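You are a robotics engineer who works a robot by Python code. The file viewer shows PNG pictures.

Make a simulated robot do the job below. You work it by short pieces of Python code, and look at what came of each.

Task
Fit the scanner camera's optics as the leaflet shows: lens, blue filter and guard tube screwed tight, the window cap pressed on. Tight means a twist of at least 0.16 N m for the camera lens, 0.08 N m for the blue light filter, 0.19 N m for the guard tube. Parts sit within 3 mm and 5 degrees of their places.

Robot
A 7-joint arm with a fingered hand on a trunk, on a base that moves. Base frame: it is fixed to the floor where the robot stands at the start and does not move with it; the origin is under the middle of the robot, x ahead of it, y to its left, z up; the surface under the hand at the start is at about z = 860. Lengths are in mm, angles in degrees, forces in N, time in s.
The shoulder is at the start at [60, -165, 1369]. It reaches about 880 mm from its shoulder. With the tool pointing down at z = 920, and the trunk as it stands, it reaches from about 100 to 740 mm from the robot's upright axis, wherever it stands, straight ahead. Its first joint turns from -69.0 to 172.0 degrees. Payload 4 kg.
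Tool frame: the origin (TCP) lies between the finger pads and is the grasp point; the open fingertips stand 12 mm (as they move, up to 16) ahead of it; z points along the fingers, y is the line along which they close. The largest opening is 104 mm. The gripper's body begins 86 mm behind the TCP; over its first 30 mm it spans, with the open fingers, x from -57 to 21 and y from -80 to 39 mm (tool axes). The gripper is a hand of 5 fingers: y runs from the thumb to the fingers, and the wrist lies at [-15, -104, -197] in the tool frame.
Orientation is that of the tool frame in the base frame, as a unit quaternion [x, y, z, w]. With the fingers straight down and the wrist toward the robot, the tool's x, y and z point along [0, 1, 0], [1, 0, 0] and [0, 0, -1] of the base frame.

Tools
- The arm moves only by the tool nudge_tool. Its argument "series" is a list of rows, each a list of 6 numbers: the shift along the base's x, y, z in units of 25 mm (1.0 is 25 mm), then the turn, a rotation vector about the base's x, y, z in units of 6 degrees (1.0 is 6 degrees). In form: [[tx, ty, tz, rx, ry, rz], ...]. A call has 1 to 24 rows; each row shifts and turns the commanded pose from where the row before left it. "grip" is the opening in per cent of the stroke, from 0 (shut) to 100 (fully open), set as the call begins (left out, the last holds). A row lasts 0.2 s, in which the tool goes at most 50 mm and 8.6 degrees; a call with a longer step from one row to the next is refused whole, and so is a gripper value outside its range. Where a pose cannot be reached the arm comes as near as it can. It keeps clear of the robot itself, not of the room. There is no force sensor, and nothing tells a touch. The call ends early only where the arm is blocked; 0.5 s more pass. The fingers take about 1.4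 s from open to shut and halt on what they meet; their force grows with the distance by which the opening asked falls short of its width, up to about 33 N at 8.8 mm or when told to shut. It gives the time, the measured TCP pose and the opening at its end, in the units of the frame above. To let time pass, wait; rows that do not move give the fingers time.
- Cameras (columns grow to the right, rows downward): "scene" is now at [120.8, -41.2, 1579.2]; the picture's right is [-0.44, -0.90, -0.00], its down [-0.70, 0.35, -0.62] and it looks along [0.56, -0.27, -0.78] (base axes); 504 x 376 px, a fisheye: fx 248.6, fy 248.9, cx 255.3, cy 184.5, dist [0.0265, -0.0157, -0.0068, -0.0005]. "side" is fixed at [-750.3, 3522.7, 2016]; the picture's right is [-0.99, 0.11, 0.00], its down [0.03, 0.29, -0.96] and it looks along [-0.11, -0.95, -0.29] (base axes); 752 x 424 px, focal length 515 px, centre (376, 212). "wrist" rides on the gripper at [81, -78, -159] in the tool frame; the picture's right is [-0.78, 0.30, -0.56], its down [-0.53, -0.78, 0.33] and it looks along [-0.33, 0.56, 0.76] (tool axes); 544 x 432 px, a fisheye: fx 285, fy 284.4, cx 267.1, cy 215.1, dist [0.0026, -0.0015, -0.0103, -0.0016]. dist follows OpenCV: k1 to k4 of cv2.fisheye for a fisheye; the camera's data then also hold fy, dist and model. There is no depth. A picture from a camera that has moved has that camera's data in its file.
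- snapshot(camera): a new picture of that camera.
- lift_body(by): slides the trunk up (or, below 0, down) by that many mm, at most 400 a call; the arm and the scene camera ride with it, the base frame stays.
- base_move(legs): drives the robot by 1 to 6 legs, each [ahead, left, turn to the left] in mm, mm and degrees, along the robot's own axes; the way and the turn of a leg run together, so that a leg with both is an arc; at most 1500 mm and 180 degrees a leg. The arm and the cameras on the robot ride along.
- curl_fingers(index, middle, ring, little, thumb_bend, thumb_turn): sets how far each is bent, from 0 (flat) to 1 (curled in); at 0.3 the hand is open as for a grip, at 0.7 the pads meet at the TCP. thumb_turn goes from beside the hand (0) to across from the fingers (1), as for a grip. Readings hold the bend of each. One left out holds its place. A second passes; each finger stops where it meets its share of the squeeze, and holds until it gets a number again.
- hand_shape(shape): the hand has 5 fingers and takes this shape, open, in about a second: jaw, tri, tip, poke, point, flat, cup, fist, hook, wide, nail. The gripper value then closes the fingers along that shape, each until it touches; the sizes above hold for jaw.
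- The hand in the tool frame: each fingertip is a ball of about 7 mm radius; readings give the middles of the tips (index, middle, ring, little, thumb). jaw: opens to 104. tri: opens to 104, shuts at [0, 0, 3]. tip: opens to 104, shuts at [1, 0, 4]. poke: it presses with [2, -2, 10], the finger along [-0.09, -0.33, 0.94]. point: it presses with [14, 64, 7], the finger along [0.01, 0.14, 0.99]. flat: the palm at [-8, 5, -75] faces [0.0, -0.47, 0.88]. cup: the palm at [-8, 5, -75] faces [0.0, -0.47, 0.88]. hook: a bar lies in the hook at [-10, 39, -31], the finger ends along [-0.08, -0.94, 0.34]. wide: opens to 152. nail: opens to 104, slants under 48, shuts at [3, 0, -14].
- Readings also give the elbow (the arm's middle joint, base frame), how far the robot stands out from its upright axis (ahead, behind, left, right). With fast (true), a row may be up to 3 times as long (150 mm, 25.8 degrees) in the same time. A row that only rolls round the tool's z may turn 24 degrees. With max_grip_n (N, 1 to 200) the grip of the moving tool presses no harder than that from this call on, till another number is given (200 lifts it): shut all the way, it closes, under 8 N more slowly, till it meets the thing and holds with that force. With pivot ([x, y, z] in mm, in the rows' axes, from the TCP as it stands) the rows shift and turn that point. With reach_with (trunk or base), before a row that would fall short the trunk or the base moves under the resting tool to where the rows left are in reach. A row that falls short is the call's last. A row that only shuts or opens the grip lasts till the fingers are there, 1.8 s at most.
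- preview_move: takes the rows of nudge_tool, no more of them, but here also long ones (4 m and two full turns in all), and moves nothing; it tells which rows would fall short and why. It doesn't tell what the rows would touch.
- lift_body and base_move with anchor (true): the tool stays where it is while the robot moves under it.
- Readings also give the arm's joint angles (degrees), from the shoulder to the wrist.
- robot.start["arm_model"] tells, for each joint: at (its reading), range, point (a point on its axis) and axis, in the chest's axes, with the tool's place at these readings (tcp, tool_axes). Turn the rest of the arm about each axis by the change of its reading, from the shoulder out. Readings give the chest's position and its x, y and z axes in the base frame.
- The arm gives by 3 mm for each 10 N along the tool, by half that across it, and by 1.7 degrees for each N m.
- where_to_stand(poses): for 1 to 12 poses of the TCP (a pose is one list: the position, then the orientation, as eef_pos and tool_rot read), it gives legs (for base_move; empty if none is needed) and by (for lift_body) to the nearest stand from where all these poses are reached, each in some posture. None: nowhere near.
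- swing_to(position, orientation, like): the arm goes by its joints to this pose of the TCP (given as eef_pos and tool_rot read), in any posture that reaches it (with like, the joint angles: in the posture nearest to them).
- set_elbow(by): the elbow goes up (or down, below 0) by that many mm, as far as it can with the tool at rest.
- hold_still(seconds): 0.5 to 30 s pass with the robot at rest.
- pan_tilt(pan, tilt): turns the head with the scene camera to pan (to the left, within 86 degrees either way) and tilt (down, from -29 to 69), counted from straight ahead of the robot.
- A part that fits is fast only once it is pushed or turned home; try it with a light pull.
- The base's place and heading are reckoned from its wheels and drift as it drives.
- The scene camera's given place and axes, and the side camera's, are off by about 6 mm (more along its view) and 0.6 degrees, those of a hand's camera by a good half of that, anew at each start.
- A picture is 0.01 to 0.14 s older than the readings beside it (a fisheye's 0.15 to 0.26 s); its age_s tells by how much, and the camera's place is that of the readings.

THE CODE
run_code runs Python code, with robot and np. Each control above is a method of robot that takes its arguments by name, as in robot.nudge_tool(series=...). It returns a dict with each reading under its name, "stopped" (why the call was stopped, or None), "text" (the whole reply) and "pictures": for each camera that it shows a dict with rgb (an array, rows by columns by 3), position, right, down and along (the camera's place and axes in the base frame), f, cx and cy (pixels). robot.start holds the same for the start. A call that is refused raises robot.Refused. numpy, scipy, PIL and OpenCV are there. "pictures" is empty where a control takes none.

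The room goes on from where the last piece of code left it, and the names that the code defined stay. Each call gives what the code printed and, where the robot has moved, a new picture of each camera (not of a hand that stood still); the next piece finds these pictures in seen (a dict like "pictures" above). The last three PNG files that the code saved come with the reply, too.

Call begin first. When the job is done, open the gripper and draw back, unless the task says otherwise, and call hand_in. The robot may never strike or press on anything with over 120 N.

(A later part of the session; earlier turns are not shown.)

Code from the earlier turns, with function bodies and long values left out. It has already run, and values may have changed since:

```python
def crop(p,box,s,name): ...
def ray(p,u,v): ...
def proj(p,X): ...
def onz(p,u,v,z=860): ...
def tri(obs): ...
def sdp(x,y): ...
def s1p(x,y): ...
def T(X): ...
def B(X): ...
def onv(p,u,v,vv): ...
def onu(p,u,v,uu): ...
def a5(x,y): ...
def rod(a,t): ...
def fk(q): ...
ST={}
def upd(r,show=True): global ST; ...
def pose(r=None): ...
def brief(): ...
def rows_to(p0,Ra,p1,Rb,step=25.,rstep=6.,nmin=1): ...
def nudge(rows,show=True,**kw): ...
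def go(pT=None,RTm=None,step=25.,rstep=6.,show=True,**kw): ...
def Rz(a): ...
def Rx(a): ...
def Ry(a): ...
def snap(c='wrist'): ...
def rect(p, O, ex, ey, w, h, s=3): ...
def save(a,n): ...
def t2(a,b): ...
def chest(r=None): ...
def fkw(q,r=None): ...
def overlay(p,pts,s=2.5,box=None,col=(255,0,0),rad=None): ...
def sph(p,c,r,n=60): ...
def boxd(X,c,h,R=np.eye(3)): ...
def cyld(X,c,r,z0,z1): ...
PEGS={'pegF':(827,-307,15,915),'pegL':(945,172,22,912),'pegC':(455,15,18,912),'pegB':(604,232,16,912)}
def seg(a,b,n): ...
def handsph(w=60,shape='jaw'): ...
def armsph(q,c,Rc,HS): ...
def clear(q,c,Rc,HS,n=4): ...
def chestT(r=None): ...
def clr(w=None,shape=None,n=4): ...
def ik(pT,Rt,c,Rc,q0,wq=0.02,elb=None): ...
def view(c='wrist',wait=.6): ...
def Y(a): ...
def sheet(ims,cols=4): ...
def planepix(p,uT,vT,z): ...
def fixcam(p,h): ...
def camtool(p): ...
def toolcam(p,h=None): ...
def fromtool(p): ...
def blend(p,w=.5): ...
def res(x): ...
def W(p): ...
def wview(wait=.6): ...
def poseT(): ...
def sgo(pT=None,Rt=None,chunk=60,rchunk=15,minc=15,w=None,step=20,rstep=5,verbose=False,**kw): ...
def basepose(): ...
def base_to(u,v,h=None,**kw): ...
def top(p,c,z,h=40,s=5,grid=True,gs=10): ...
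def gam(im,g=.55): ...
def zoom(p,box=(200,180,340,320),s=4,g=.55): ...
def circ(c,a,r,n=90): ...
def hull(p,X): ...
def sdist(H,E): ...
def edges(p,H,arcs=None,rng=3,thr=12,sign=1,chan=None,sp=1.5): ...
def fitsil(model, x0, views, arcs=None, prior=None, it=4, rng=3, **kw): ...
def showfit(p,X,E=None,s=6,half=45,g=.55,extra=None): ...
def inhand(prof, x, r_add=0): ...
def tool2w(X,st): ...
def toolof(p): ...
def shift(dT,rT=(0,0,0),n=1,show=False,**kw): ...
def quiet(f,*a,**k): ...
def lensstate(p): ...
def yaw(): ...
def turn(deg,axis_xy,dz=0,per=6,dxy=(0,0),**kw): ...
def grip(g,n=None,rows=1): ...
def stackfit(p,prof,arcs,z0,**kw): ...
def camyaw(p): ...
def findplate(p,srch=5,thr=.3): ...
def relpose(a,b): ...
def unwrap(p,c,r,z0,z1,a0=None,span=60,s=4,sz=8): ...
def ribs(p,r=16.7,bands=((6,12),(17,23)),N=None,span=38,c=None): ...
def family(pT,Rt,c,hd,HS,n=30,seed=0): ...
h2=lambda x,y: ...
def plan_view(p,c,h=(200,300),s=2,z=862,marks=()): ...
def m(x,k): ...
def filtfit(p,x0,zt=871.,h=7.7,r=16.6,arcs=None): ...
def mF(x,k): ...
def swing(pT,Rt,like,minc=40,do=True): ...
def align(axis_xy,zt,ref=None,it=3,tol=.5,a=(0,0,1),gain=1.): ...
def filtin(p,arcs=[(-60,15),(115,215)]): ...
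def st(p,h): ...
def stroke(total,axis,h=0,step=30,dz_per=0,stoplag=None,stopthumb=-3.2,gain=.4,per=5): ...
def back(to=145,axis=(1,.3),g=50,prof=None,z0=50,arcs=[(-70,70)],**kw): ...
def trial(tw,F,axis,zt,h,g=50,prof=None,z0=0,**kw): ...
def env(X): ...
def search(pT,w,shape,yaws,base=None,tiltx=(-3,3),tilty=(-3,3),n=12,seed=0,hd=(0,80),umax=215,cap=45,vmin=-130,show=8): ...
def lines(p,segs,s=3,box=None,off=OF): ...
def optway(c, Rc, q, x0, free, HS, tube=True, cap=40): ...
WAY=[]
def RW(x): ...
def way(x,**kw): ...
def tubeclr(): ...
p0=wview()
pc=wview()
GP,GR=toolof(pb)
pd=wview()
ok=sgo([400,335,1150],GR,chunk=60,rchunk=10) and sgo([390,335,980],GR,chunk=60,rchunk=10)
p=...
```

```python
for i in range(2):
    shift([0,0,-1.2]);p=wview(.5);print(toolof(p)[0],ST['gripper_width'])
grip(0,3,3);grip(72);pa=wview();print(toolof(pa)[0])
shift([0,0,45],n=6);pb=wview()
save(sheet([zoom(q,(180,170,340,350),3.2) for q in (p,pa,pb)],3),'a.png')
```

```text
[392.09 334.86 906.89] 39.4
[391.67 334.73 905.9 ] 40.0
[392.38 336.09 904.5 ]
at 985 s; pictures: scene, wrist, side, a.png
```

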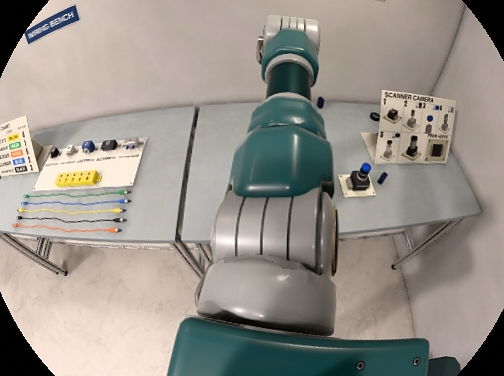

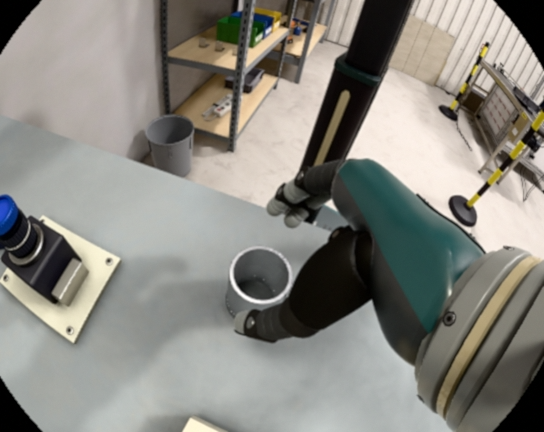

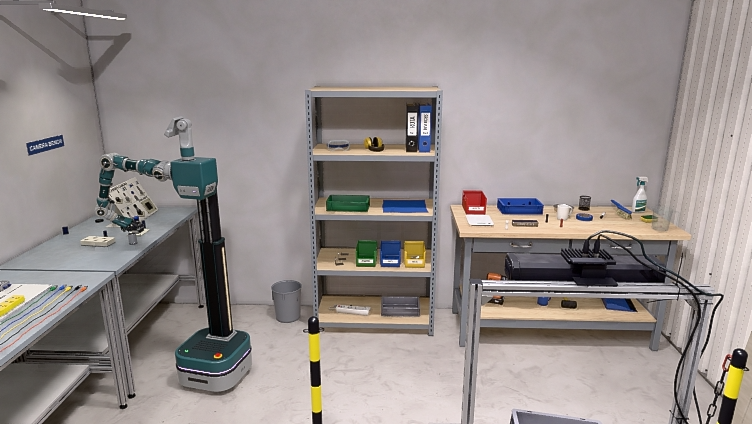

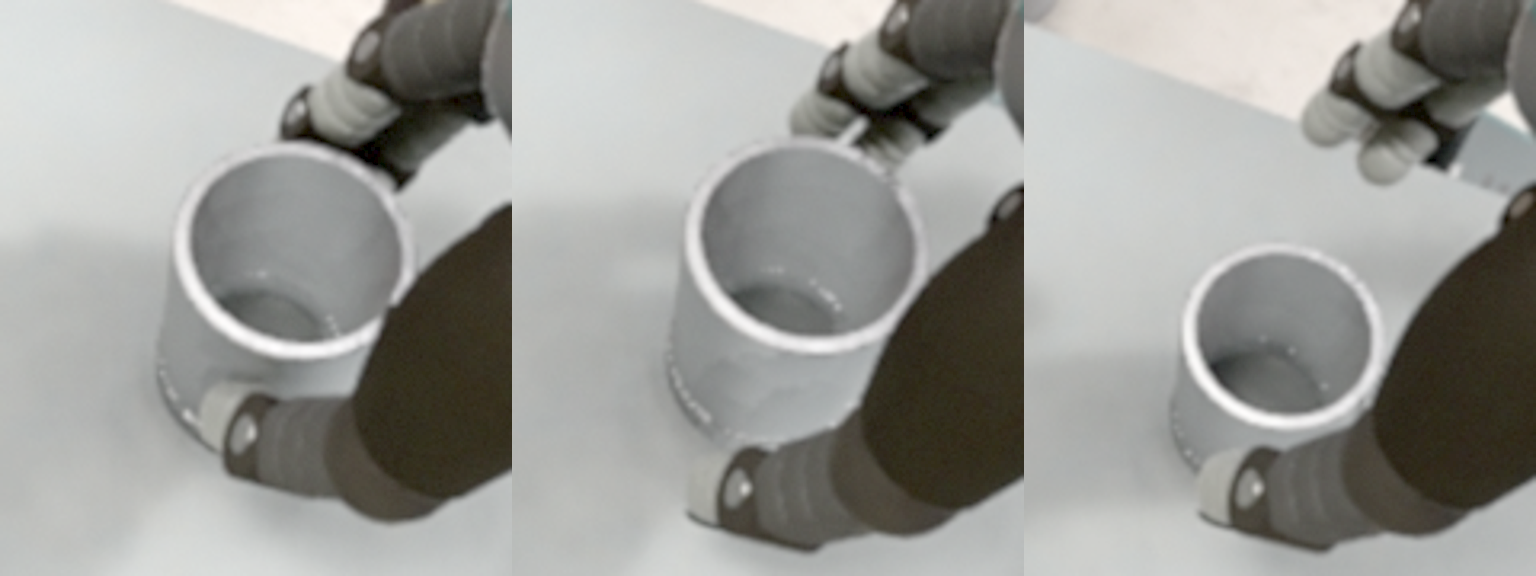

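```python
PEGS['tube']=(392,335,27,926)
sgo([420,350,1240],Y(180),chunk=90,rchunk=12)
b=basepose();PS=np.array([b[0],b[1],0])+Rz(b[2])@[460,-220,1230]
swing(PS,Y(10+b[2]),[96,77,-87,130,71,-70,47])
```

```text
t 990.1 stop None | tcpT [ 419.5   349.43 1243.2 ] zT [-0.003, -0.003, -1.0] yT [-1.0, -0.007, 0.003] w 74.9 q [4.6, 141.4, -94.8, 90.6, -11.3, 86.7, -11.6] elbT [ 268.51  432.73 1629.9 ] chestz 1376.8 base [-49.3, 493.0, 68.0]
   clr [('fing-tube', 305), ('thumb-tube', 309), ('cam-gL', 311), ('thumb-stack', 311)]
swing to [ 97.  79. -86. 131.  71. -70.  46.] e 0.0 worst ('fing-tube', 211) dev 252 tilt 33
t 995.1 stop None | tcpT [ 191.12  877.91 1231.  ] zT [0.0, 0.0, -1.0] yT [0.055, 0.998, 0.0] w 74.9 q [79.2, 77.8, -70.8, 132.0, 67.5, -71.8, 47.0] elbT [ 390.68  524.37 1383.6 ] chestz 1393.3 base [-49.3, 493.0, 68.0]
at 995 s; pictures: scene, wrist, side
```

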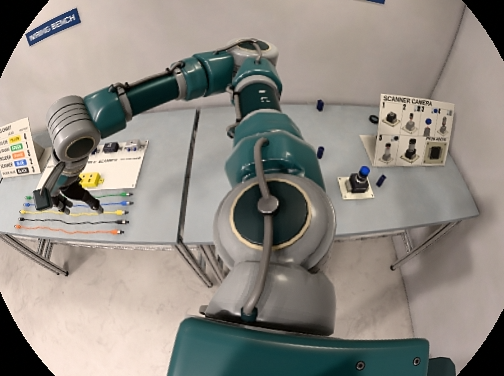

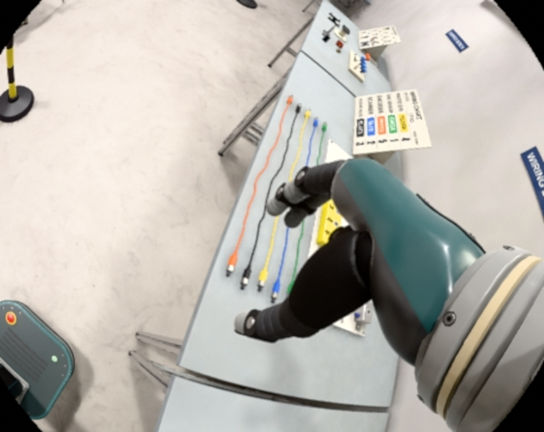

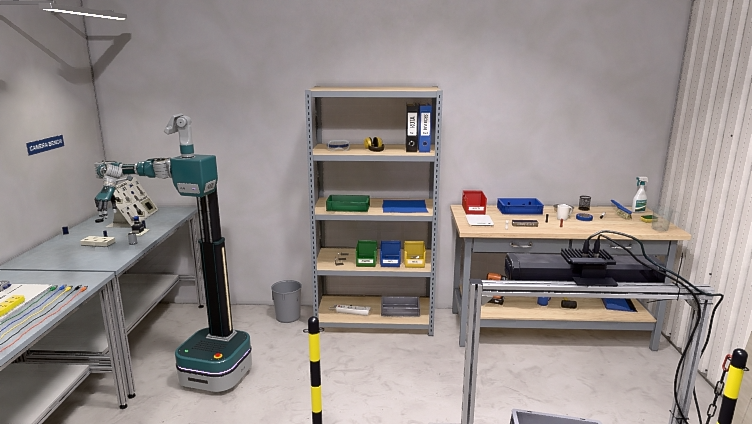

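```python
upd(robot.base_move(legs=[[0,0,float(-basepose()[2])]]))
base_to(12,322,0)
upd(robot.pan_tilt(pan=-20,tilt=60),False)
sgo([461,130,1060],Y(60),chunk=100,rchunk=25)
p=wview();m_=findplate(p,srch=12)
sgo([400,310,1010],Y(70),chunk=100,rchunk=25);TV=[wview()]
sgo([400,310,980],Y(110),chunk=100,rchunk=25);TV.append(wview())
sgo([400,325,965],Y(45),chunk=100,rchunk=25);TV.append(wview())
save(sheet([top(q,(392,335),925,45,4) for q in TV]+[top(q,(392,335),860,45,4) for q in TV],3),'a.png')
```

```text
t 999.0 stop None | tcpT [ 333.59  264.74 1229.4 ] zT [0.0, 0.0, -1.0] yT [0.985, 0.17, 0.0] w 74.9 q [79.1, 77.8, -70.8, 131.9, 67.5, -71.8, 47.0] elbT [  29.78   -9.66 1383.5 ] chestz 1392.9 base [-44.5, 492.6, -8.2]
t 1001.5 stop None | tcpT [ 463.09   97.85 1229.7 ] zT [0.002, -0.001, -1.0] yT [0.988, 0.154, 0.001] w 74.9 q [79.2, 77.8, -70.8, 132.0, 67.5, -71.8, 47.1] elbT [ 156.11 -171.89 1382.1 ] chestz 1394.4 base [60.3, 316.8, -9.5]
   baseT [ 10.   322.33  -0.5 ]
t 1006.8 stop None | tcpT [ 458.73  131.78 1060.8 ] zT [0.006, -0.001, -1.0] yT [0.501, 0.866, 0.002] w 74.9 q [63.8, 72.7, -81.0, 115.7, 90.0, -44.0, -24.0] elbT [ 173.39 -163.39 1325.3 ] chestz 1374.5 base [60.3, 316.7, -9.5]
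   clr [('fing-stack', 72), ('thumb-stack', 72), ('thumb-pegC', 150), ('fing-pegB', 177)]
  mount [458.82 128.58 926.75  -0.21] n [(0, 0.81), (1, 0.88), (2, 1.01), (3, 0.78)] res 1.2 in tool [ -1.16  -2.73 133.72]
t 1010.3 stop None | tcpT [ 404.04  310.23 1008.6 ] zT [-0.004, 0.002, -1.0] yT [0.341, 0.94, 0.001] w 74.9 q [58.1, 49.2, -85.8, 121.5, 59.8, -47.0, 3.3] elbT [ 266.24  -86.72 1250.2 ] chestz 1375.2 base [60.3, 316.7, -9.5]
   clr [('fing-tube', 70), ('thumb-tube', 80), ('thumb-stack', 112), ('fing-block', 121)]
t 1013.3 stop None | tcpT [399.68 310.95 979.  ] zT [0.0, 0.006, -1.0] yT [-0.337, 0.942, 0.006] w 74.9 q [61.7, 42.0, -89.6, 105.5, 95.5, -53.8, -57.3] elbT [ 299.47  -56.14 1251.2 ] chestz 1378.1 base [60.3, 316.7, -9.5]
   clr [('fing-tube', 41), ('thumb-tube', 56), ('thumb-stack', 97), ('thumb-block', 108)]
t 1018.2 stop None | tcpT [397.47 324.88 965.8 ] zT [0.002, -0.001, -1.0] yT [0.712, 0.702, 0.001] w 74.9 q [41.4, 43.4, -79.2, 123.0, 26.2, -58.0, 38.2] elbT [ 241.79  -63.36 1184.8 ] chestz 1377.2 base [60.3, 316.7, -9.5]
   clr [('fing-tube', 30), ('thumb-tube', 34), ('fing-block', 81), ('fing-stack', 133)]
at 1019 s; pictures: scene, wrist, side, a.png
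```

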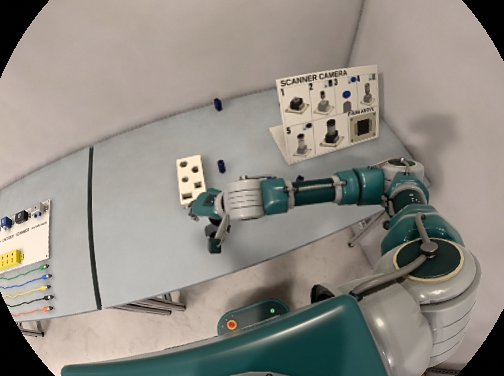

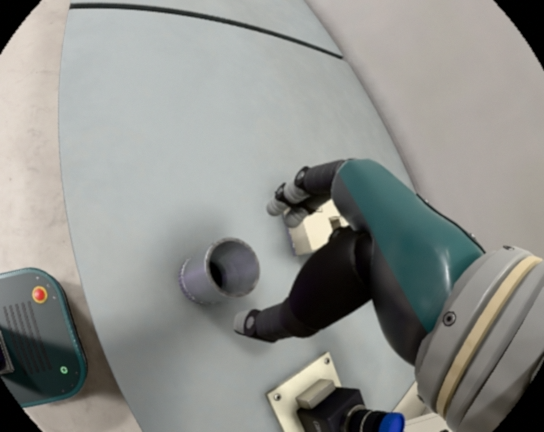

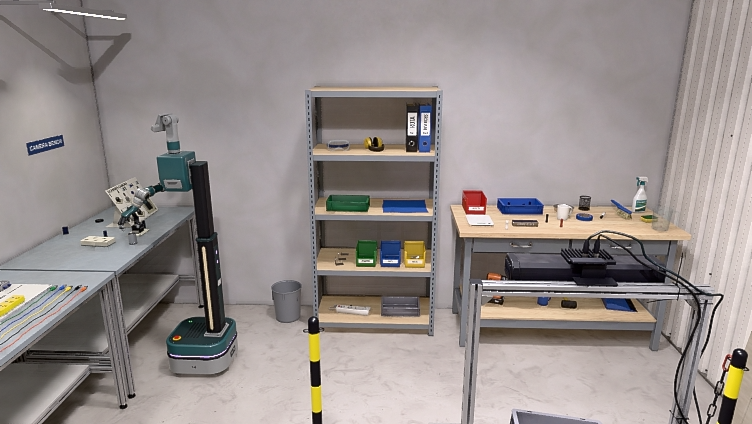

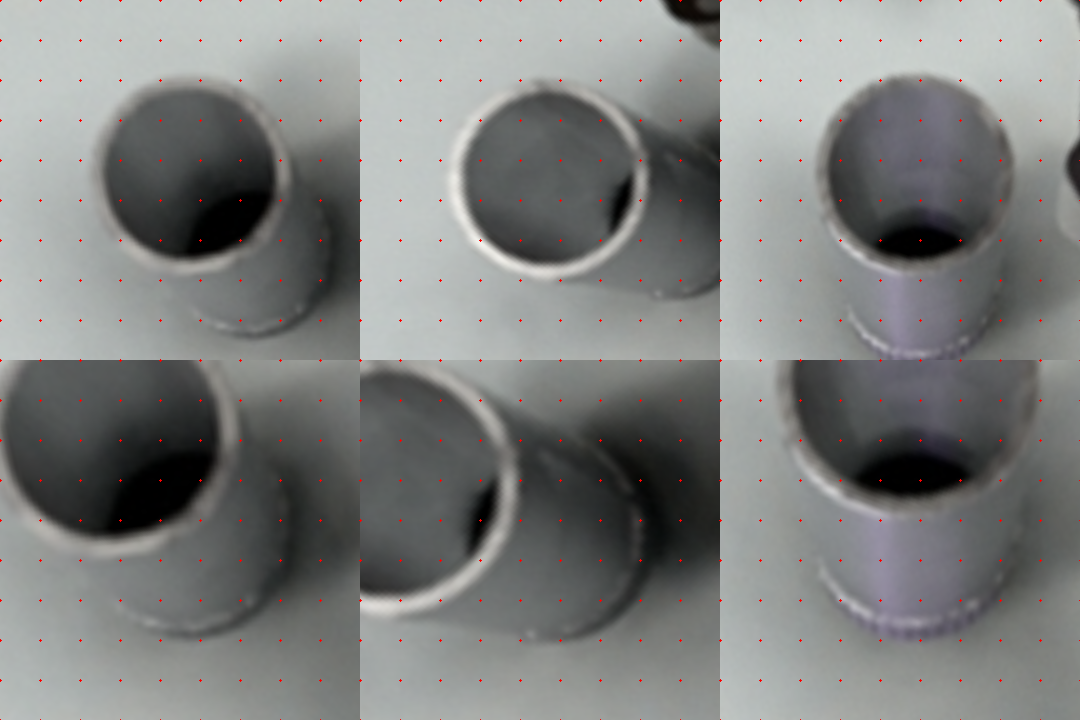

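```python
MOUNT=np.array([459.0,128.6,926.4]);PEGS.pop('tube')
grip(68)
sgo([392.8,333,945],Y(75),chunk=100,rchunk=15)
upd(robot.set_elbow(by=60),False)
sgo([392.8,333,910],Y(75),step=10);p0=wview()
def rimfit(p,c0,z,r=23.1,frame=B,arcs=None):
    pass
im=top(p0,(392.8,332),926,40,9);save(im,'a.png');print(toolof(p0)[0])
```

```text
t 1022.5 stop None | tcpT [392.8  333.25 946.2 ] zT [-0.0, -0.004, -1.0] yT [0.255, 0.967, -0.004] w 70.9 q [54.1, 43.3, -91.5, 113.9, 55.6, -41.0, -1.3] elbT [ 276.87  -63.06 1223.5 ] chestz 1377.2 base [60.3, 316.7, -9.5]
   clr [('fing-block', 83), ('thumb-block', 111), ('flange-stack', 120), ('thumb-stack', 122)]
t 1024.7 stop None | tcpT [392.67 331.51 912.3 ] zT [-0.002, -0.002, -1.0] yT [0.255, 0.967, -0.002] w 70.9 q [66.5, 39.5, -111.4, 109.1, 51.1, -27.6, 10.1] elbT [ 313.19  -44.35 1261.1 ] chestz 1375.5 base [60.3, 316.7, -9.5]
   clr [('fing-block', 57), ('palm-block', 92), ('flange-stack', 102), ('wrist-stack', 104)]
[393.32 332.02 912.05]
at 1025 s; pictures: scene, wrist, side, a.png
```

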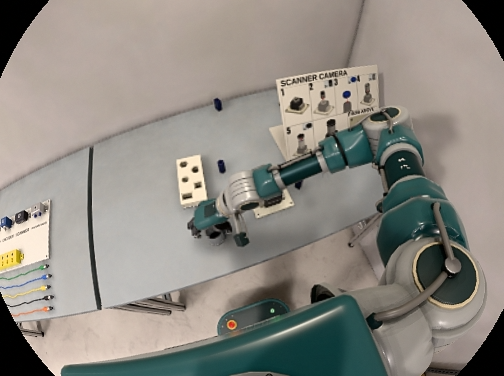

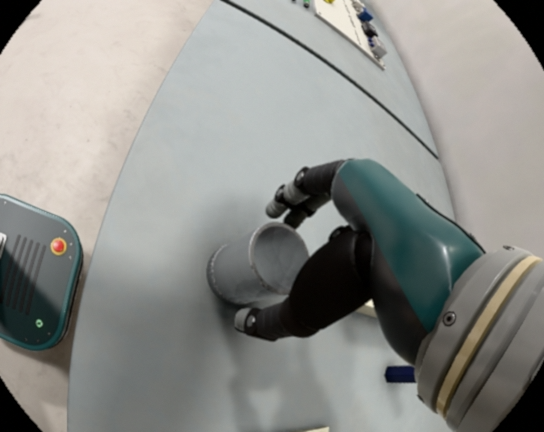

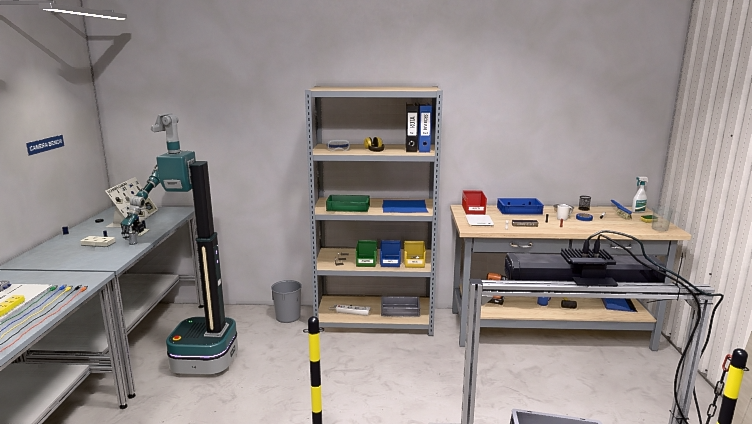

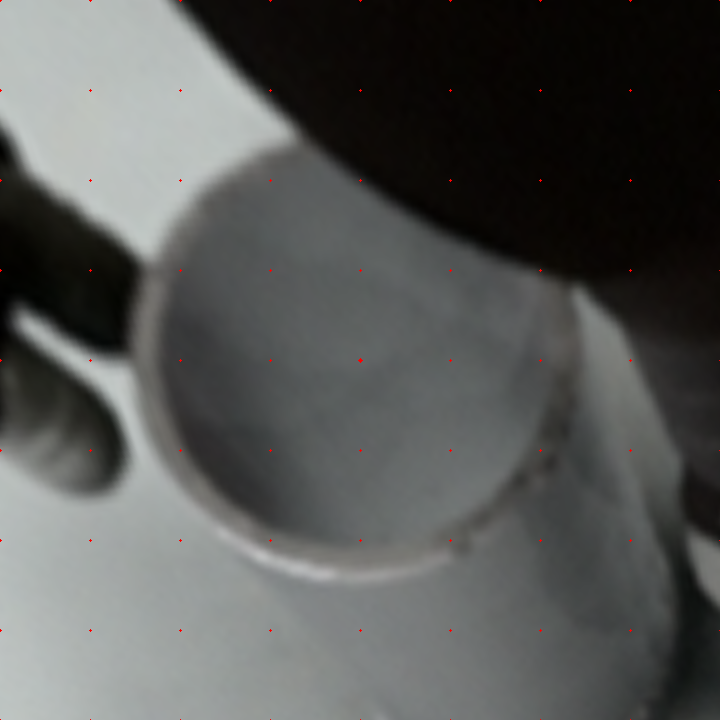

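```python
shift([.3,1.2,-2]);p0=wview();print(toolof(p0)[0])
grip(0,4);grip(0,18,2);pb=wview();print(ST['gripper_width'],ST['fingertips'],toolof(pb)[0])
shift([0,0,40],n=8);pc=wview()
sgo([400,280,1200],Y(80),chunk=130)
sgo([380,270,1480],Y(90),chunk=130)
upd(robot.pan_tilt(pan=-12,tilt=25),False)
SV=[]
for a in (90,35,135):
    if sgo([380,265,1490],Y(a),chunk=100,rchunk=30): SV.append(view('scene'))
pd=wview()
ims=[]
for p in SV:
    c=proj(p,pose(p['st'])[0]).round().astype(int);ims.append(zoom(p,(c[0]-45,c[1]-35,c[0]+45,c[1]+65),5.5,.8))
save(sheet(ims,3),'a.png');save(sheet([zoom(q,(190,190,340,330),2.8,.8) for q in (p0,pb,pc,pd)],4),'b.png')
```

```text
[393.12 333.31 910.47]
37.8 [[9.4, 25.3, 4.1], [-9.2, 24.3, 3.4], [-25.2, -5.3, -63.9], [-36.9, -6.3, -69.7], [0.6, -32.1, 2.8]] [393.19 333.28 910.38]
t 1036.1 stop None | tcpT [ 399.56  278.43 1200.3 ] zT [-0.002, -0.006, -1.0] yT [0.169, 0.986, -0.006] w 38.0 q [106.1, 56.1, -101.4, 127.8, 106.0, -50.3, -13.1] elbT [ 269.75 -118.46 1417.5 ] chestz 1364.8 base [60.3, 316.7, -9.5]
   clr [('thumb-stack', 234), ('fing-stack', 252), ('fing-block', 307), ('thumb-gL', 312)]
t 1040.5 stop None | tcpT [ 379.42  272.   1484.4 ] zT [-0.002, -0.004, -1.0] yT [-0.003, 1.0, -0.004] w 38.0 q [127.0, 46.4, -81.2, 101.8, 140.1, -83.2, -21.6] elbT [ 264.2  -75.7 1525.1] chestz 1372.5 base [60.3, 316.7, -9.5]
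   clr [('elbow-right', 376), ('upper-right', 379), ('fing-gL', 436), ('palm-gL', 454)]
t 1042.6 stop None | tcpT [ 379.95  264.19 1486.5 ] zT [-0.002, -0.004, -1.0] yT [-0.003, 1.0, -0.004] w 35.8 q [127.1, 46.9, -80.8, 101.0, 140.3, -84.4, -22.0] elbT [ 262.86  -80.07 1526.8 ] chestz 1372.5 base [60.3, 316.7, -9.5]
   clr [('elbow-right', 373), ('upper-right', 376), ('fing-gL', 437), ('palm-gL', 454)]
t 1046.3 stop None | tcpT [ 380.84  264.94 1490.1 ] zT [-0.003, -0.003, -1.0] yT [0.818, 0.576, -0.004] w 35.8 q [146.5, 48.3, -93.4, 113.7, 119.7, -78.7, 36.1] elbT [ 200.5   -82.04 1569.4 ] chestz 1371.5 base [60.3, 316.7, -9.5]
   clr [('elbow-right', 368), ('upper-right', 371), ('fing-gL', 423), ('palm-gL', 456)]
t 1053.1 stop None | tcpT [ 379.72  266.89 1490.1 ] zT [-0.0, 0.004, -1.0] yT [-0.708, 0.706, 0.003] w 37.0 q [117.6, 34.9, -73.1, 87.4, 151.2, -105.4, -57.2] elbT [ 320.05  -22.41 1512.5 ] chestz 1372.8 base [60.3, 316.7, -9.5]
   clr [('elbow-right', 430), ('upper-right', 433), ('thumb-gL', 447), ('upper-stack', 463)]
at 1054 s; pictures: scene, wrist, side, a.png, b.png
```

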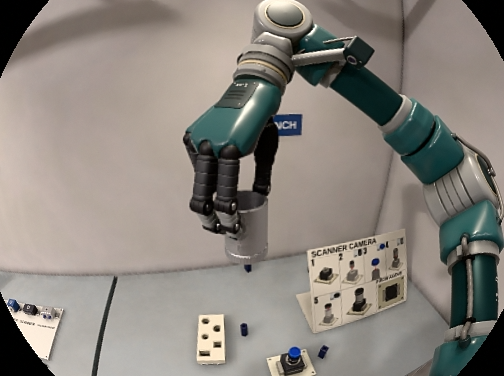

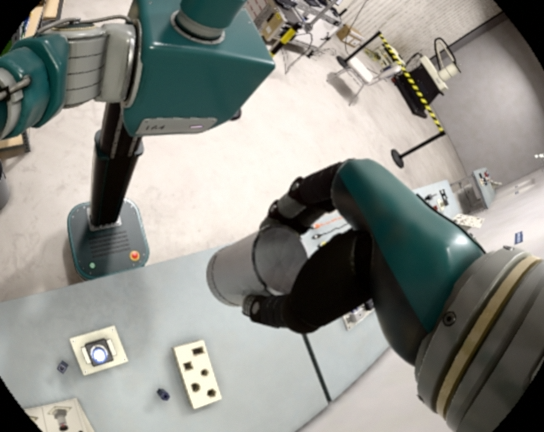

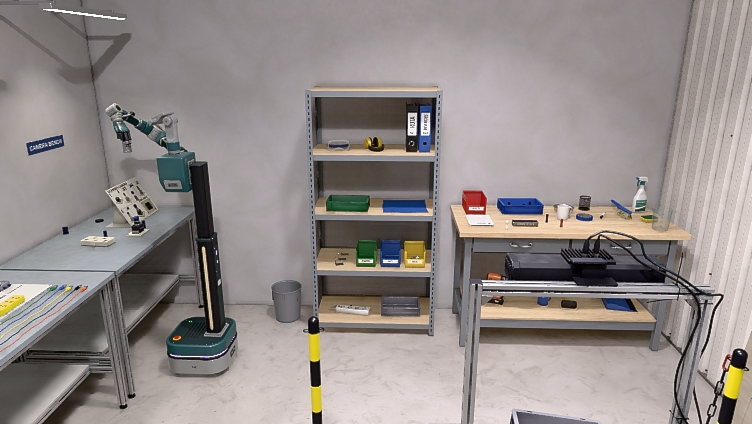

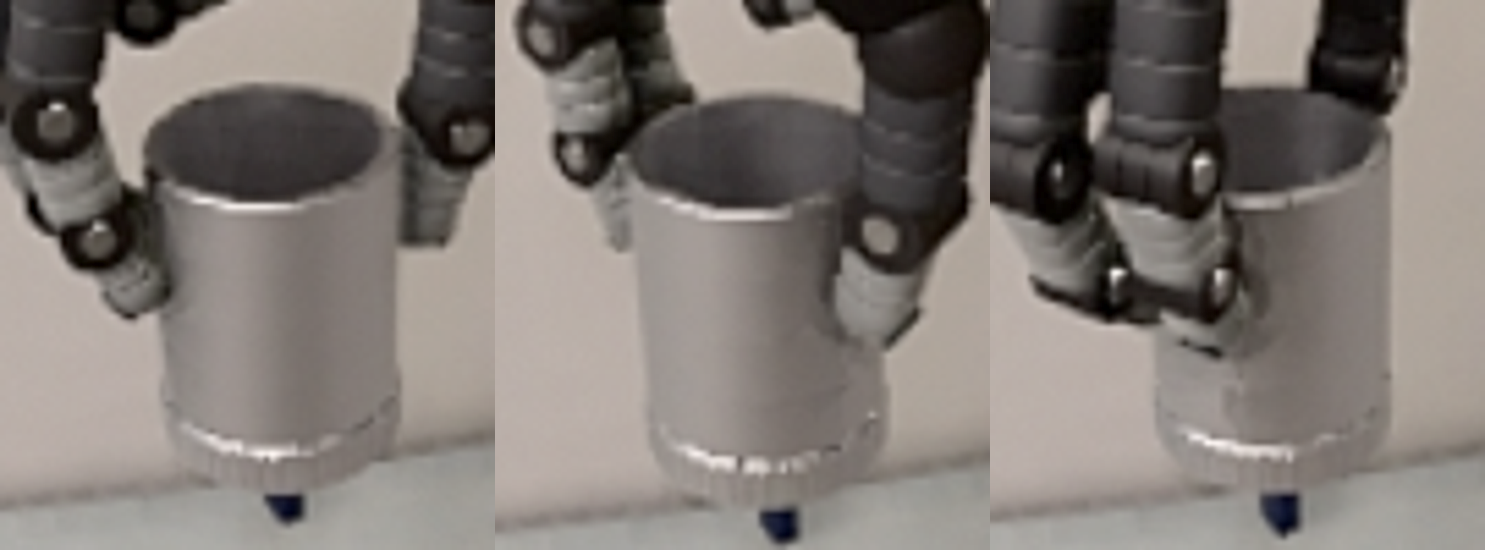

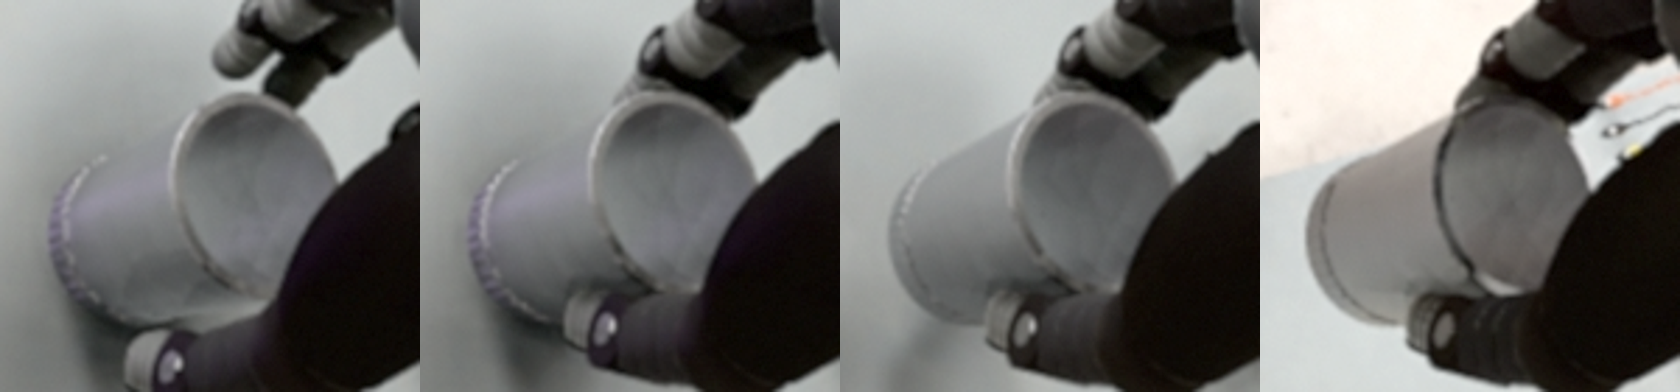

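```python
def tprof(r1,r2,zt=-15.7,zb=50.4): return [(zt,r1),(zb-8,r2),(zb,r2)]
vs=[toolcam(pd)]+SV
def mT(x,k):
    X=inhand(tprof(x[4],x[5],x[6],x[7]),[x[0],x[1],x[2],x[3],0])
    if k==0: return X
    p=SV[k-1];return tool2w(X,p['st'])+x[6+2*k]*p['right']+x[7+2*k]*p['down']
arcs=[[(110,250),(5,40)],[(205,360),(45,125)],[(180,345),(70,110)],[(215,400),(55,95)]]
x,Es=fitsil(mT,[0,-1.5,2,-1,24.5,25.6,-15.7,50.4]+[2.5,4]*3,vs,arcs=arcs,thr=4,rng=3.5,it=5,prior=[5,5,10,10,1,1,.5,.5]+[4]*6)
save(sheet([showfit(p,mT(x,k),E,5,62,.8) for k,(p,E) in enumerate(zip(vs,Es))],2),'a.png')
TPROF=tprof(*x[4:8]);xT=np.r_[x[:4],0]
```

```text
fit [  1.    -2.3    0.72  -0.94  23.79  24.76 -15.63  49.86   1.6    2.94   2.28   3.91   2.76   3.98] n [91, 77, 67, 66] med|r| 0.2
at 1054 s; pictures: a.png
```

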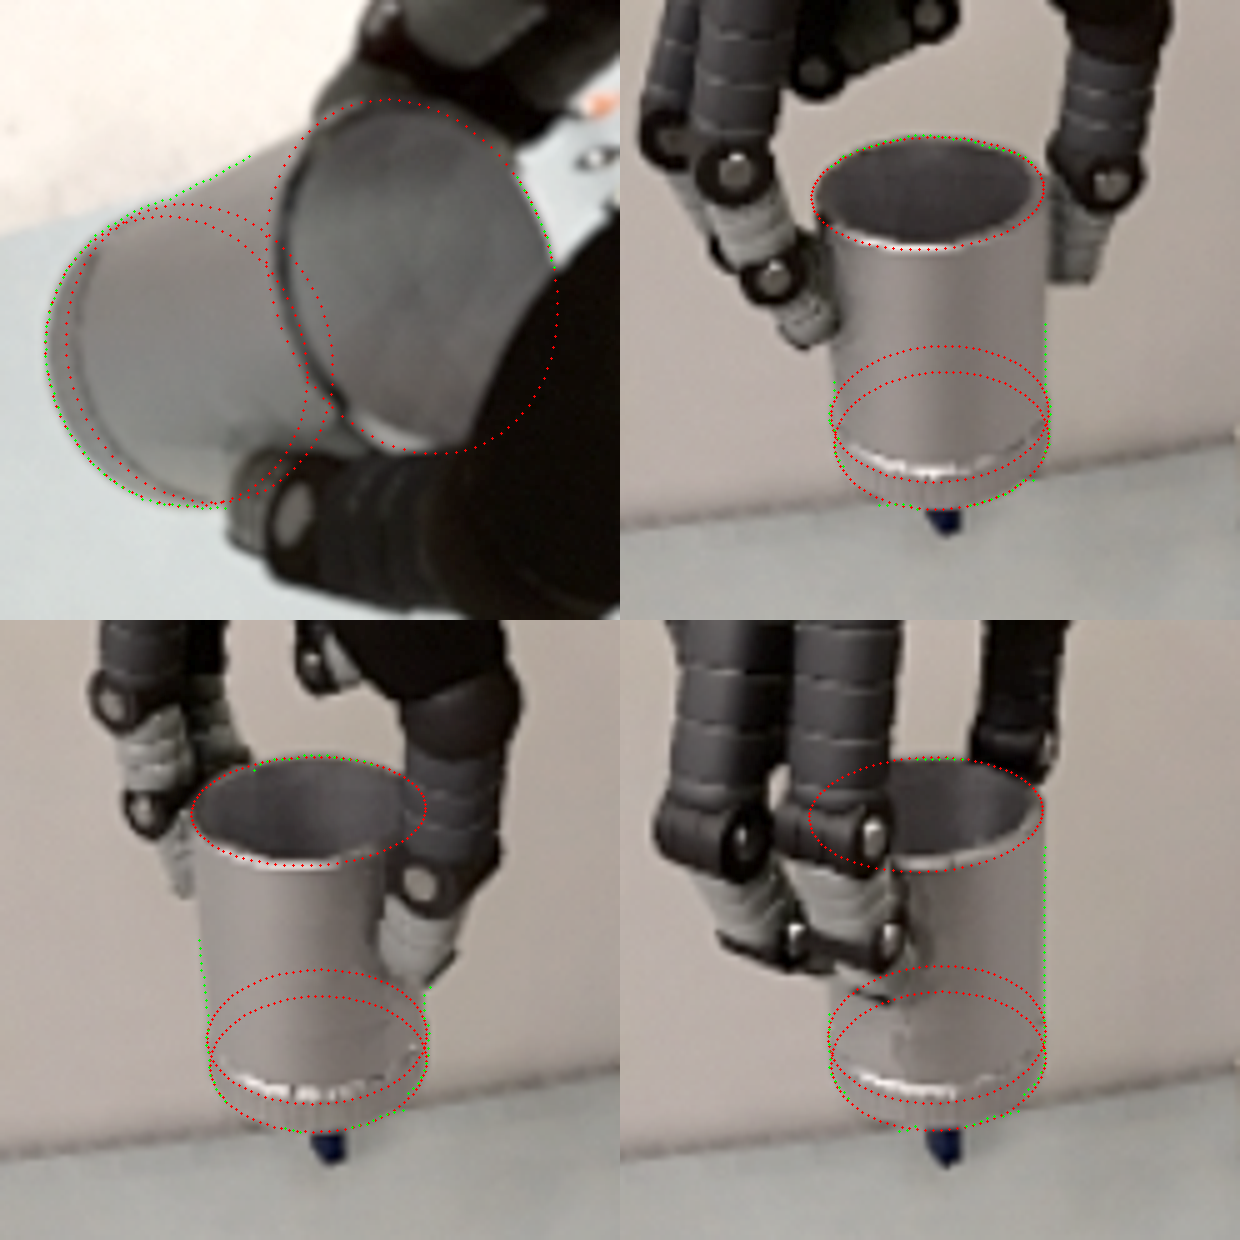

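```python
sgo([430,180,1250],Y(135),chunk=130)
sgo([459,129,1130],Y(140),chunk=100)
upd(robot.set_elbow(by=float(1300-ST['elbow'][2])),False)
upd(robot.pan_tilt(pan=-28,tilt=60),False)
sgo([459,129,1060],Y(140),chunk=100)
def tubein(p,arcs=[(110,250),(5,40)],x0=None):
    v=toolcam(p);xf,E=quiet(fitsil,lambda x,k:inhand(TPROF,x),xT if x0 is None else x0,[v],arcs=[arcs],prior=[2,2,2,2,.2],thr=4)
    a=np.array([np.tan(np.radians(xf[2])),np.tan(np.radians(xf[3])),1]);bot=np.r_[xf[:2],0]+a*50
    print('  tube',xf,'mouth',bot,len(E[0]));return xf,showfit(v,inhand(TPROF,xf),E[0],4,70,.8)
p=wview();xf,im=tubein(p)
AT=(.012,-.016,1)
p=align((1.6,-3.1),50,ref=(0,0,57),a=AT,it=4,gain=.7)
save(sheet([im,showfit(toolcam(p),inhand(TPROF,xT),None,4,70,.8)],2),'a.png')
```

```text
t 1058.7 stop None | tcpT [ 431.62  182.16 1250.7 ] zT [-0.0, 0.004, -1.0] yT [-0.712, 0.703, 0.003] w 36.7 q [93.8, 52.3, -81.8, 100.9, 131.6, -96.3, -81.2] elbT [ 291.12 -100.6  1391.7 ] chestz 1373.1 base [60.3, 316.7, -9.5]
   clr [('thumb-stack', 262), ('fing-stack', 266), ('thumb-gL', 282), ('flange-gL', 293)]
t 1061.1 stop None | tcpT [ 457.76  129.   1130.  ] zT [0.002, -0.003, -1.0] yT [-0.768, 0.64, -0.004] w 36.7 q [79.5, 53.3, -84.1, 92.6, 119.5, -95.1, -100.6] elbT [ 283.37 -105.37 1342.3 ] chestz 1382.0 base [60.3, 316.7, -9.5]
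   clr [('fing-stack', 141), ('thumb-stack', 141), ('wrist-gL', 197), ('thumb-gL', 198)]
t 1064.8 stop None | tcpT [ 458.59  128.22 1059.5 ] zT [-0.001, -0.003, -1.0] yT [-0.769, 0.64, -0.001] w 36.9 q [60.8, 49.9, -68.0, 88.9, 107.4, -97.8, -102.9] elbT [ 271.68  -91.02 1275.8 ] chestz 1381.3 base [60.3, 316.7, -9.5]
   clr [('fing-stack', 70), ('thumb-stack', 71), ('thumb-pegC', 157), ('wrist-gL', 161)]
  tube [ 0.35 -2.06  2.57 -1.59 -0.03] mouth [ 2.59 -3.46 50.  ] 61
  mount [458.39 128.53 926.36  -0.24] n [(0, 0.87), (3, 0.88)] res 0.3 in tool [ -0.02   1.61 134.46]
  need [ -2.47   4.02 -27.47] tilt [1.27 0.34 0.  ]
  mount [457.75 128.3  926.22  -0.06] n [(0, 0.99), (1, 0.55), (2, 0.32), (3, 1.25)] res 0.9 in tool [  5.24  -4.56 105.17]
  need [-1.66 -2.43  1.77] tilt [-0.24 -0.2  -0.  ]
  mount [457.41 128.67 926.11  -0.21] n [(0, 0.95), (3, 1.23)] res 1.0 in tool [  1.48  -5.09 107.77]
  need [ 1.13  0.18 -0.8 ] tilt [-0.23 -0.21 -0.  ]
  mount [458.49 128.89 926.44  -0.13] n [(0, 0.77), (3, 1.23)] res 0.2 in tool [  1.66  -3.57 107.05]
  need [-0.13  1.02 -0.04] tilt [-0.25 -0.19 -0.  ]
at 1070 s; pictures: scene, wrist, side, a.png
```

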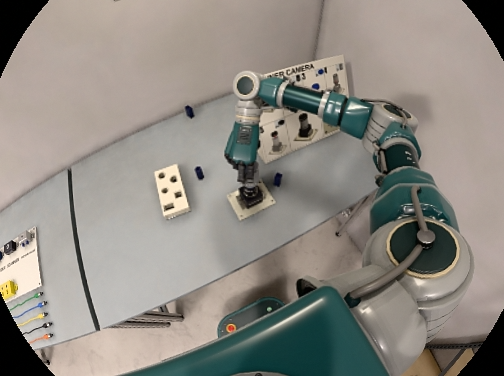

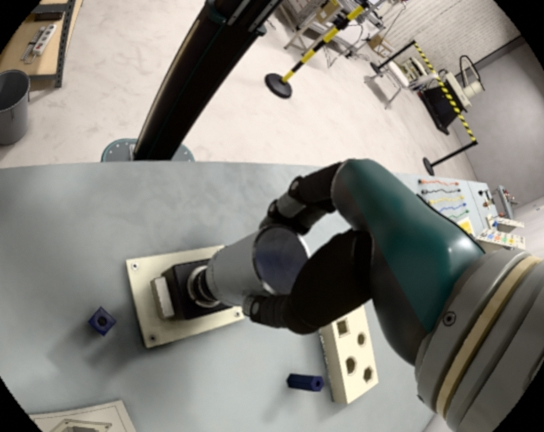

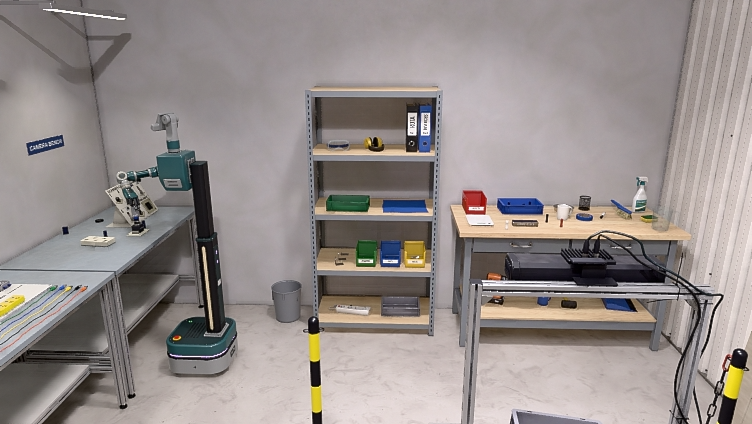

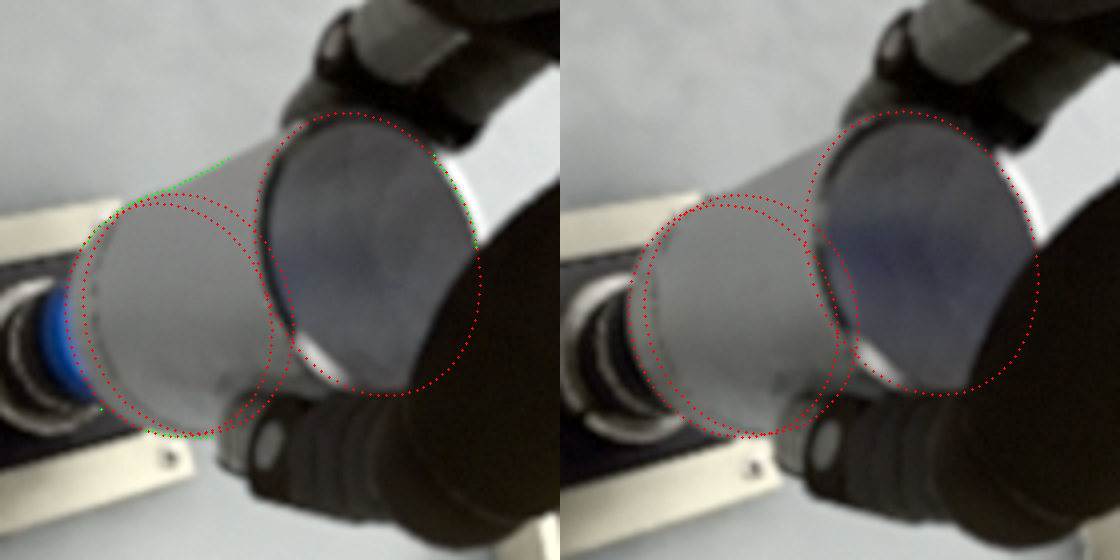

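```python
MOUNT=np.array([458.2,128.6,926.4]);MYAW=-.15
AT=(.02,-.024,1)
ims=[]
for h in (40,22,5):
    p=align((1.7,-3.2),50,ref=(0,0,h),a=AT,it=2 if h>5 else 4,gain=.7);ims.append(showfit(toolcam(p),inhand(TPROF,xT),None,3.5,75,.8))
save(sheet(ims,3),'a.png')
```

```text
mount [458.39 128.86 926.49  -0.22] n [(0, 0.83), (3, 1.34)] res 0.2 in tool [  1.75  -3.52 107.1 ]
  need [ -0.24   1.12 -17.09] tilt [ 0.39 -0.13  0.  ]
  mount [458.4  128.34 926.49   0.08] n [(0, 0.72), (3, 1.33)] res 0.4 in tool [ 2.87 -5.   89.7 ]
  need [ 0.38 -1.11  0.26] tilt [ 0.4  -0.04  0.  ]
  mount [458.5  128.31 926.55   0.03] n [(0, 0.68), (3, 1.28)] res 0.5 in tool [ 2.78 -5.02 89.74]
  need [  0.46  -1.04 -17.78] tilt [ 0.4  -0.04  0.  ]
  mount [458.25 129.29 926.4   -0.15] n [(3, 1.75)] res 0.0 in tool [ 2.31 -3.03 71.16]
  need [-0.7   0.13  0.84] tilt [ 0.42 -0.14  0.  ]
  mount [458.25 129.29 926.4   -0.15] n [(3, 1.61)] res 0.0 in tool [ 2.42 -2.92 71.26]
  need [ -0.82   0.14 -16.26] tilt [ 0.39 -0.08  0.  ]
  mount [458.25 127.89 926.4   -0.15] n [(3, 1.92)] res 0.0 in tool [ 1.47 -5.49 55.12]
  need [ 1.87 -1.17 -0.16] tilt [ 0.36 -0.07  0.  ]
  mount [457.54 129.33 926.58  -0.2 ] n [(2, 0.5), (3, 1.73)] res 0.6 in tool [ 1.51 -2.36 57.71]
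  need [-0.58  0.89 -2.69] tilt [ 0.28 -0.1   0.  ]
  mount [456.97 128.42 926.33   0.  ] n [(1, 0.59), (2, 0.34), (3, 1.65)] res 0.5 in tool [ 2.35 -2.85 52.64]
  need [-0.7  -0.21  2.36] tilt [ 0.44 -0.17  0.  ]
at 1079 s; pictures: scene, wrist, side, a.png
```

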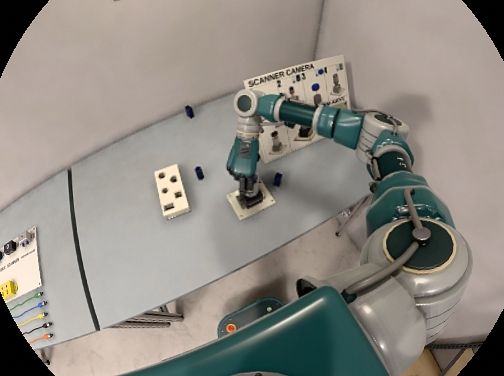

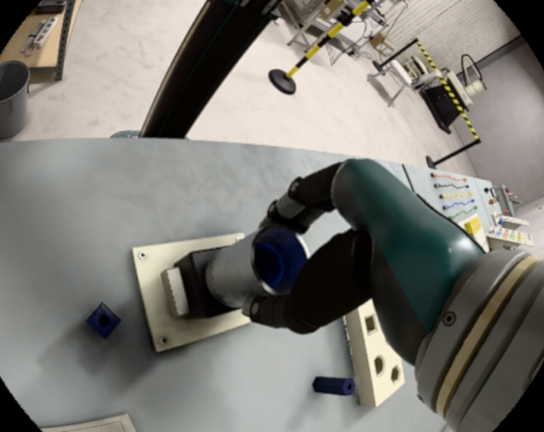

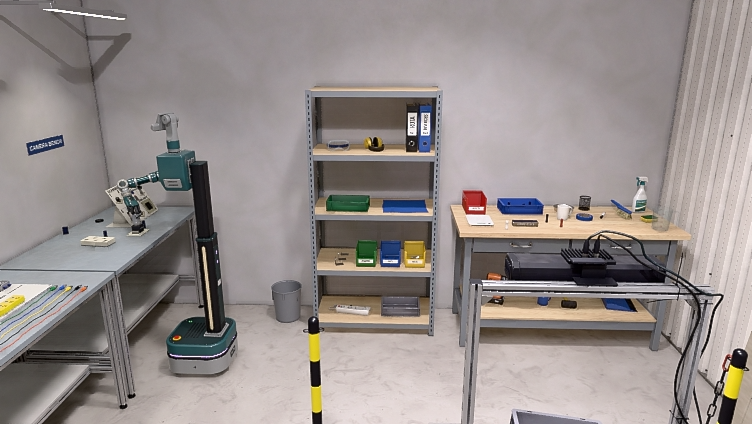

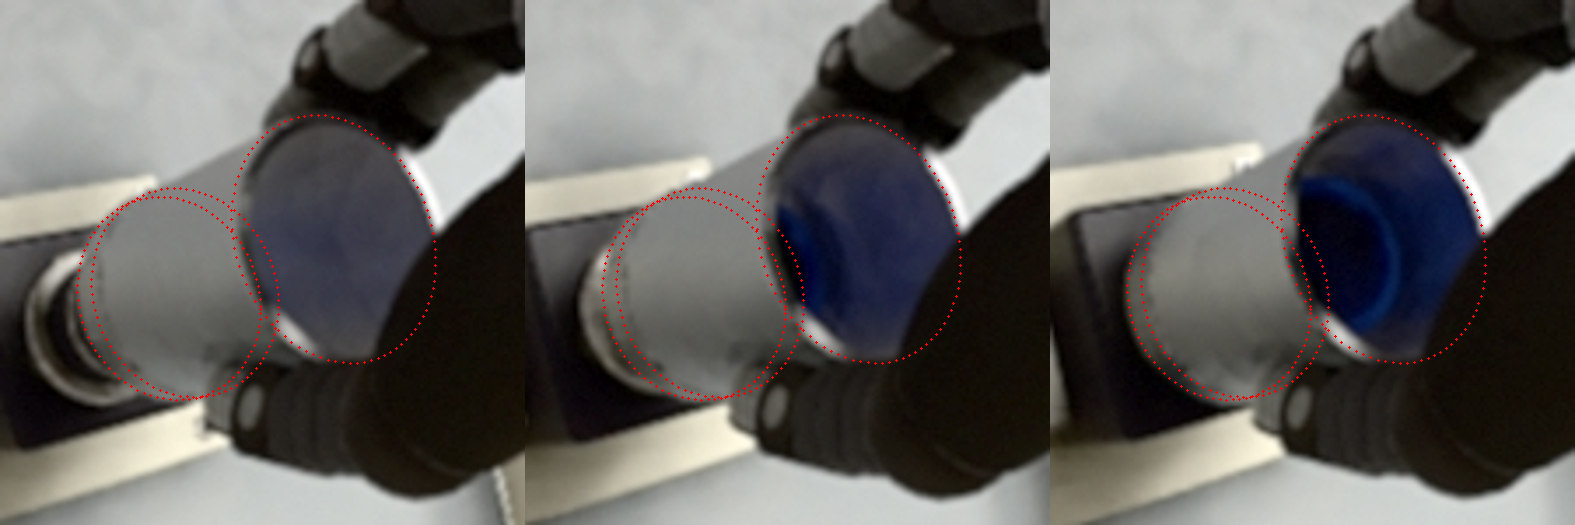

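```python
import inspect
p=wview()
save(p['rgb'],'w.png') if False else None
print(poseT(), yaw())
```

```text
(array([457.87, 130.84, 979.5 ]), array([[-0.64, -0.77, -0.01],
       [-0.77,  0.64,  0.02],
       [-0.01,  0.02, -1.  ]])) 140.2267407528274
at 1080 s; pictures: scene, wrist, side
```

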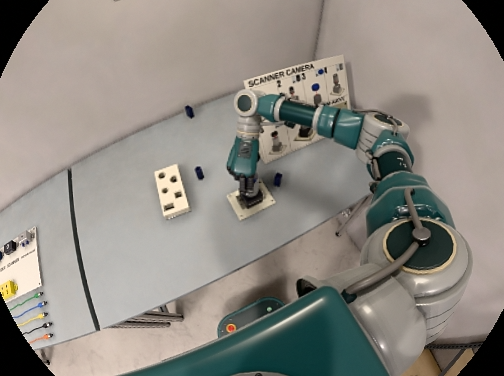

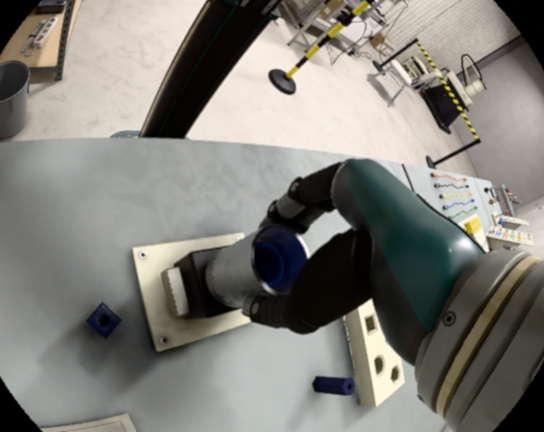

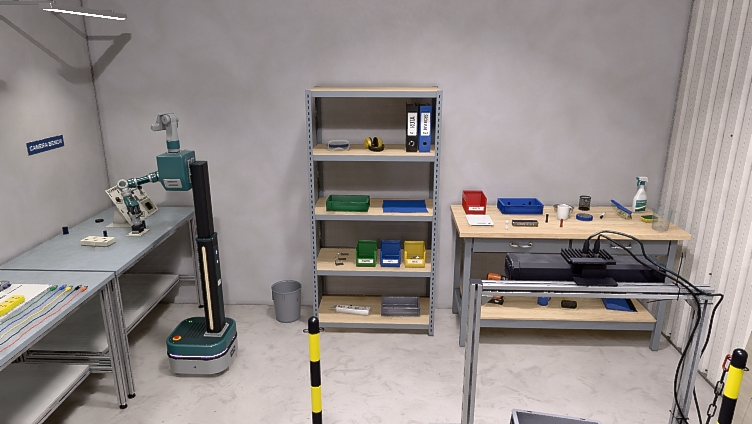

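```python
ims=[]
p=wview();mt,tR=st(p,0)
ims.append(p)
for i in range(2):
    d=tR@np.r_[(mt[:2]-[1.7,-3.2])*.6,0];d=np.clip(d,-.8,.8);d[2]=-1.3
    r=shift(d);p=wview();mt,tR=st(p,0);ims.append(p)
from PIL import Image
def crop3(p,box=(130,200,330,350),s=4,g=.6):
    a=p['rgb'][box[1]:box[3],box[0]:box[2]].astype(float)/255
    return np.array(Image.fromarray((a**g*255).astype(np.uint8)).resize((int((box[2]-box[0])*s),int((box[3]-box[1])*s)),Image.BICUBIC))
Image.fromarray(np.vstack([crop3(q) for q in (ims[0],ims[-1])])).save('a.png')
```

```text
target in tool [ 2.19 -2.76 52.92] tcp [457.85 130.94 979.5 ] w 36.6 tips [  9.1  24.4   3.8  -7.9  24.1   3.8  -0.3 -32.    3.1]
target in tool [ 1.26 -2.64 52.92] tcp [457.53 129.77 979.6 ] w 36.6 tips [  9.1  24.4   3.8  -7.5  23.5   4.2   1.2 -32.3   2.8]
target in tool [ 1.88 -3.71 51.13] tcp [456.67 131.36 977.5 ] w 36.6 tips [  9.1  24.4   3.8  -9.   23.4   3.3  -0.5 -32.1   3.3]
at 1083 s; pictures: scene, wrist, side, a.png
```

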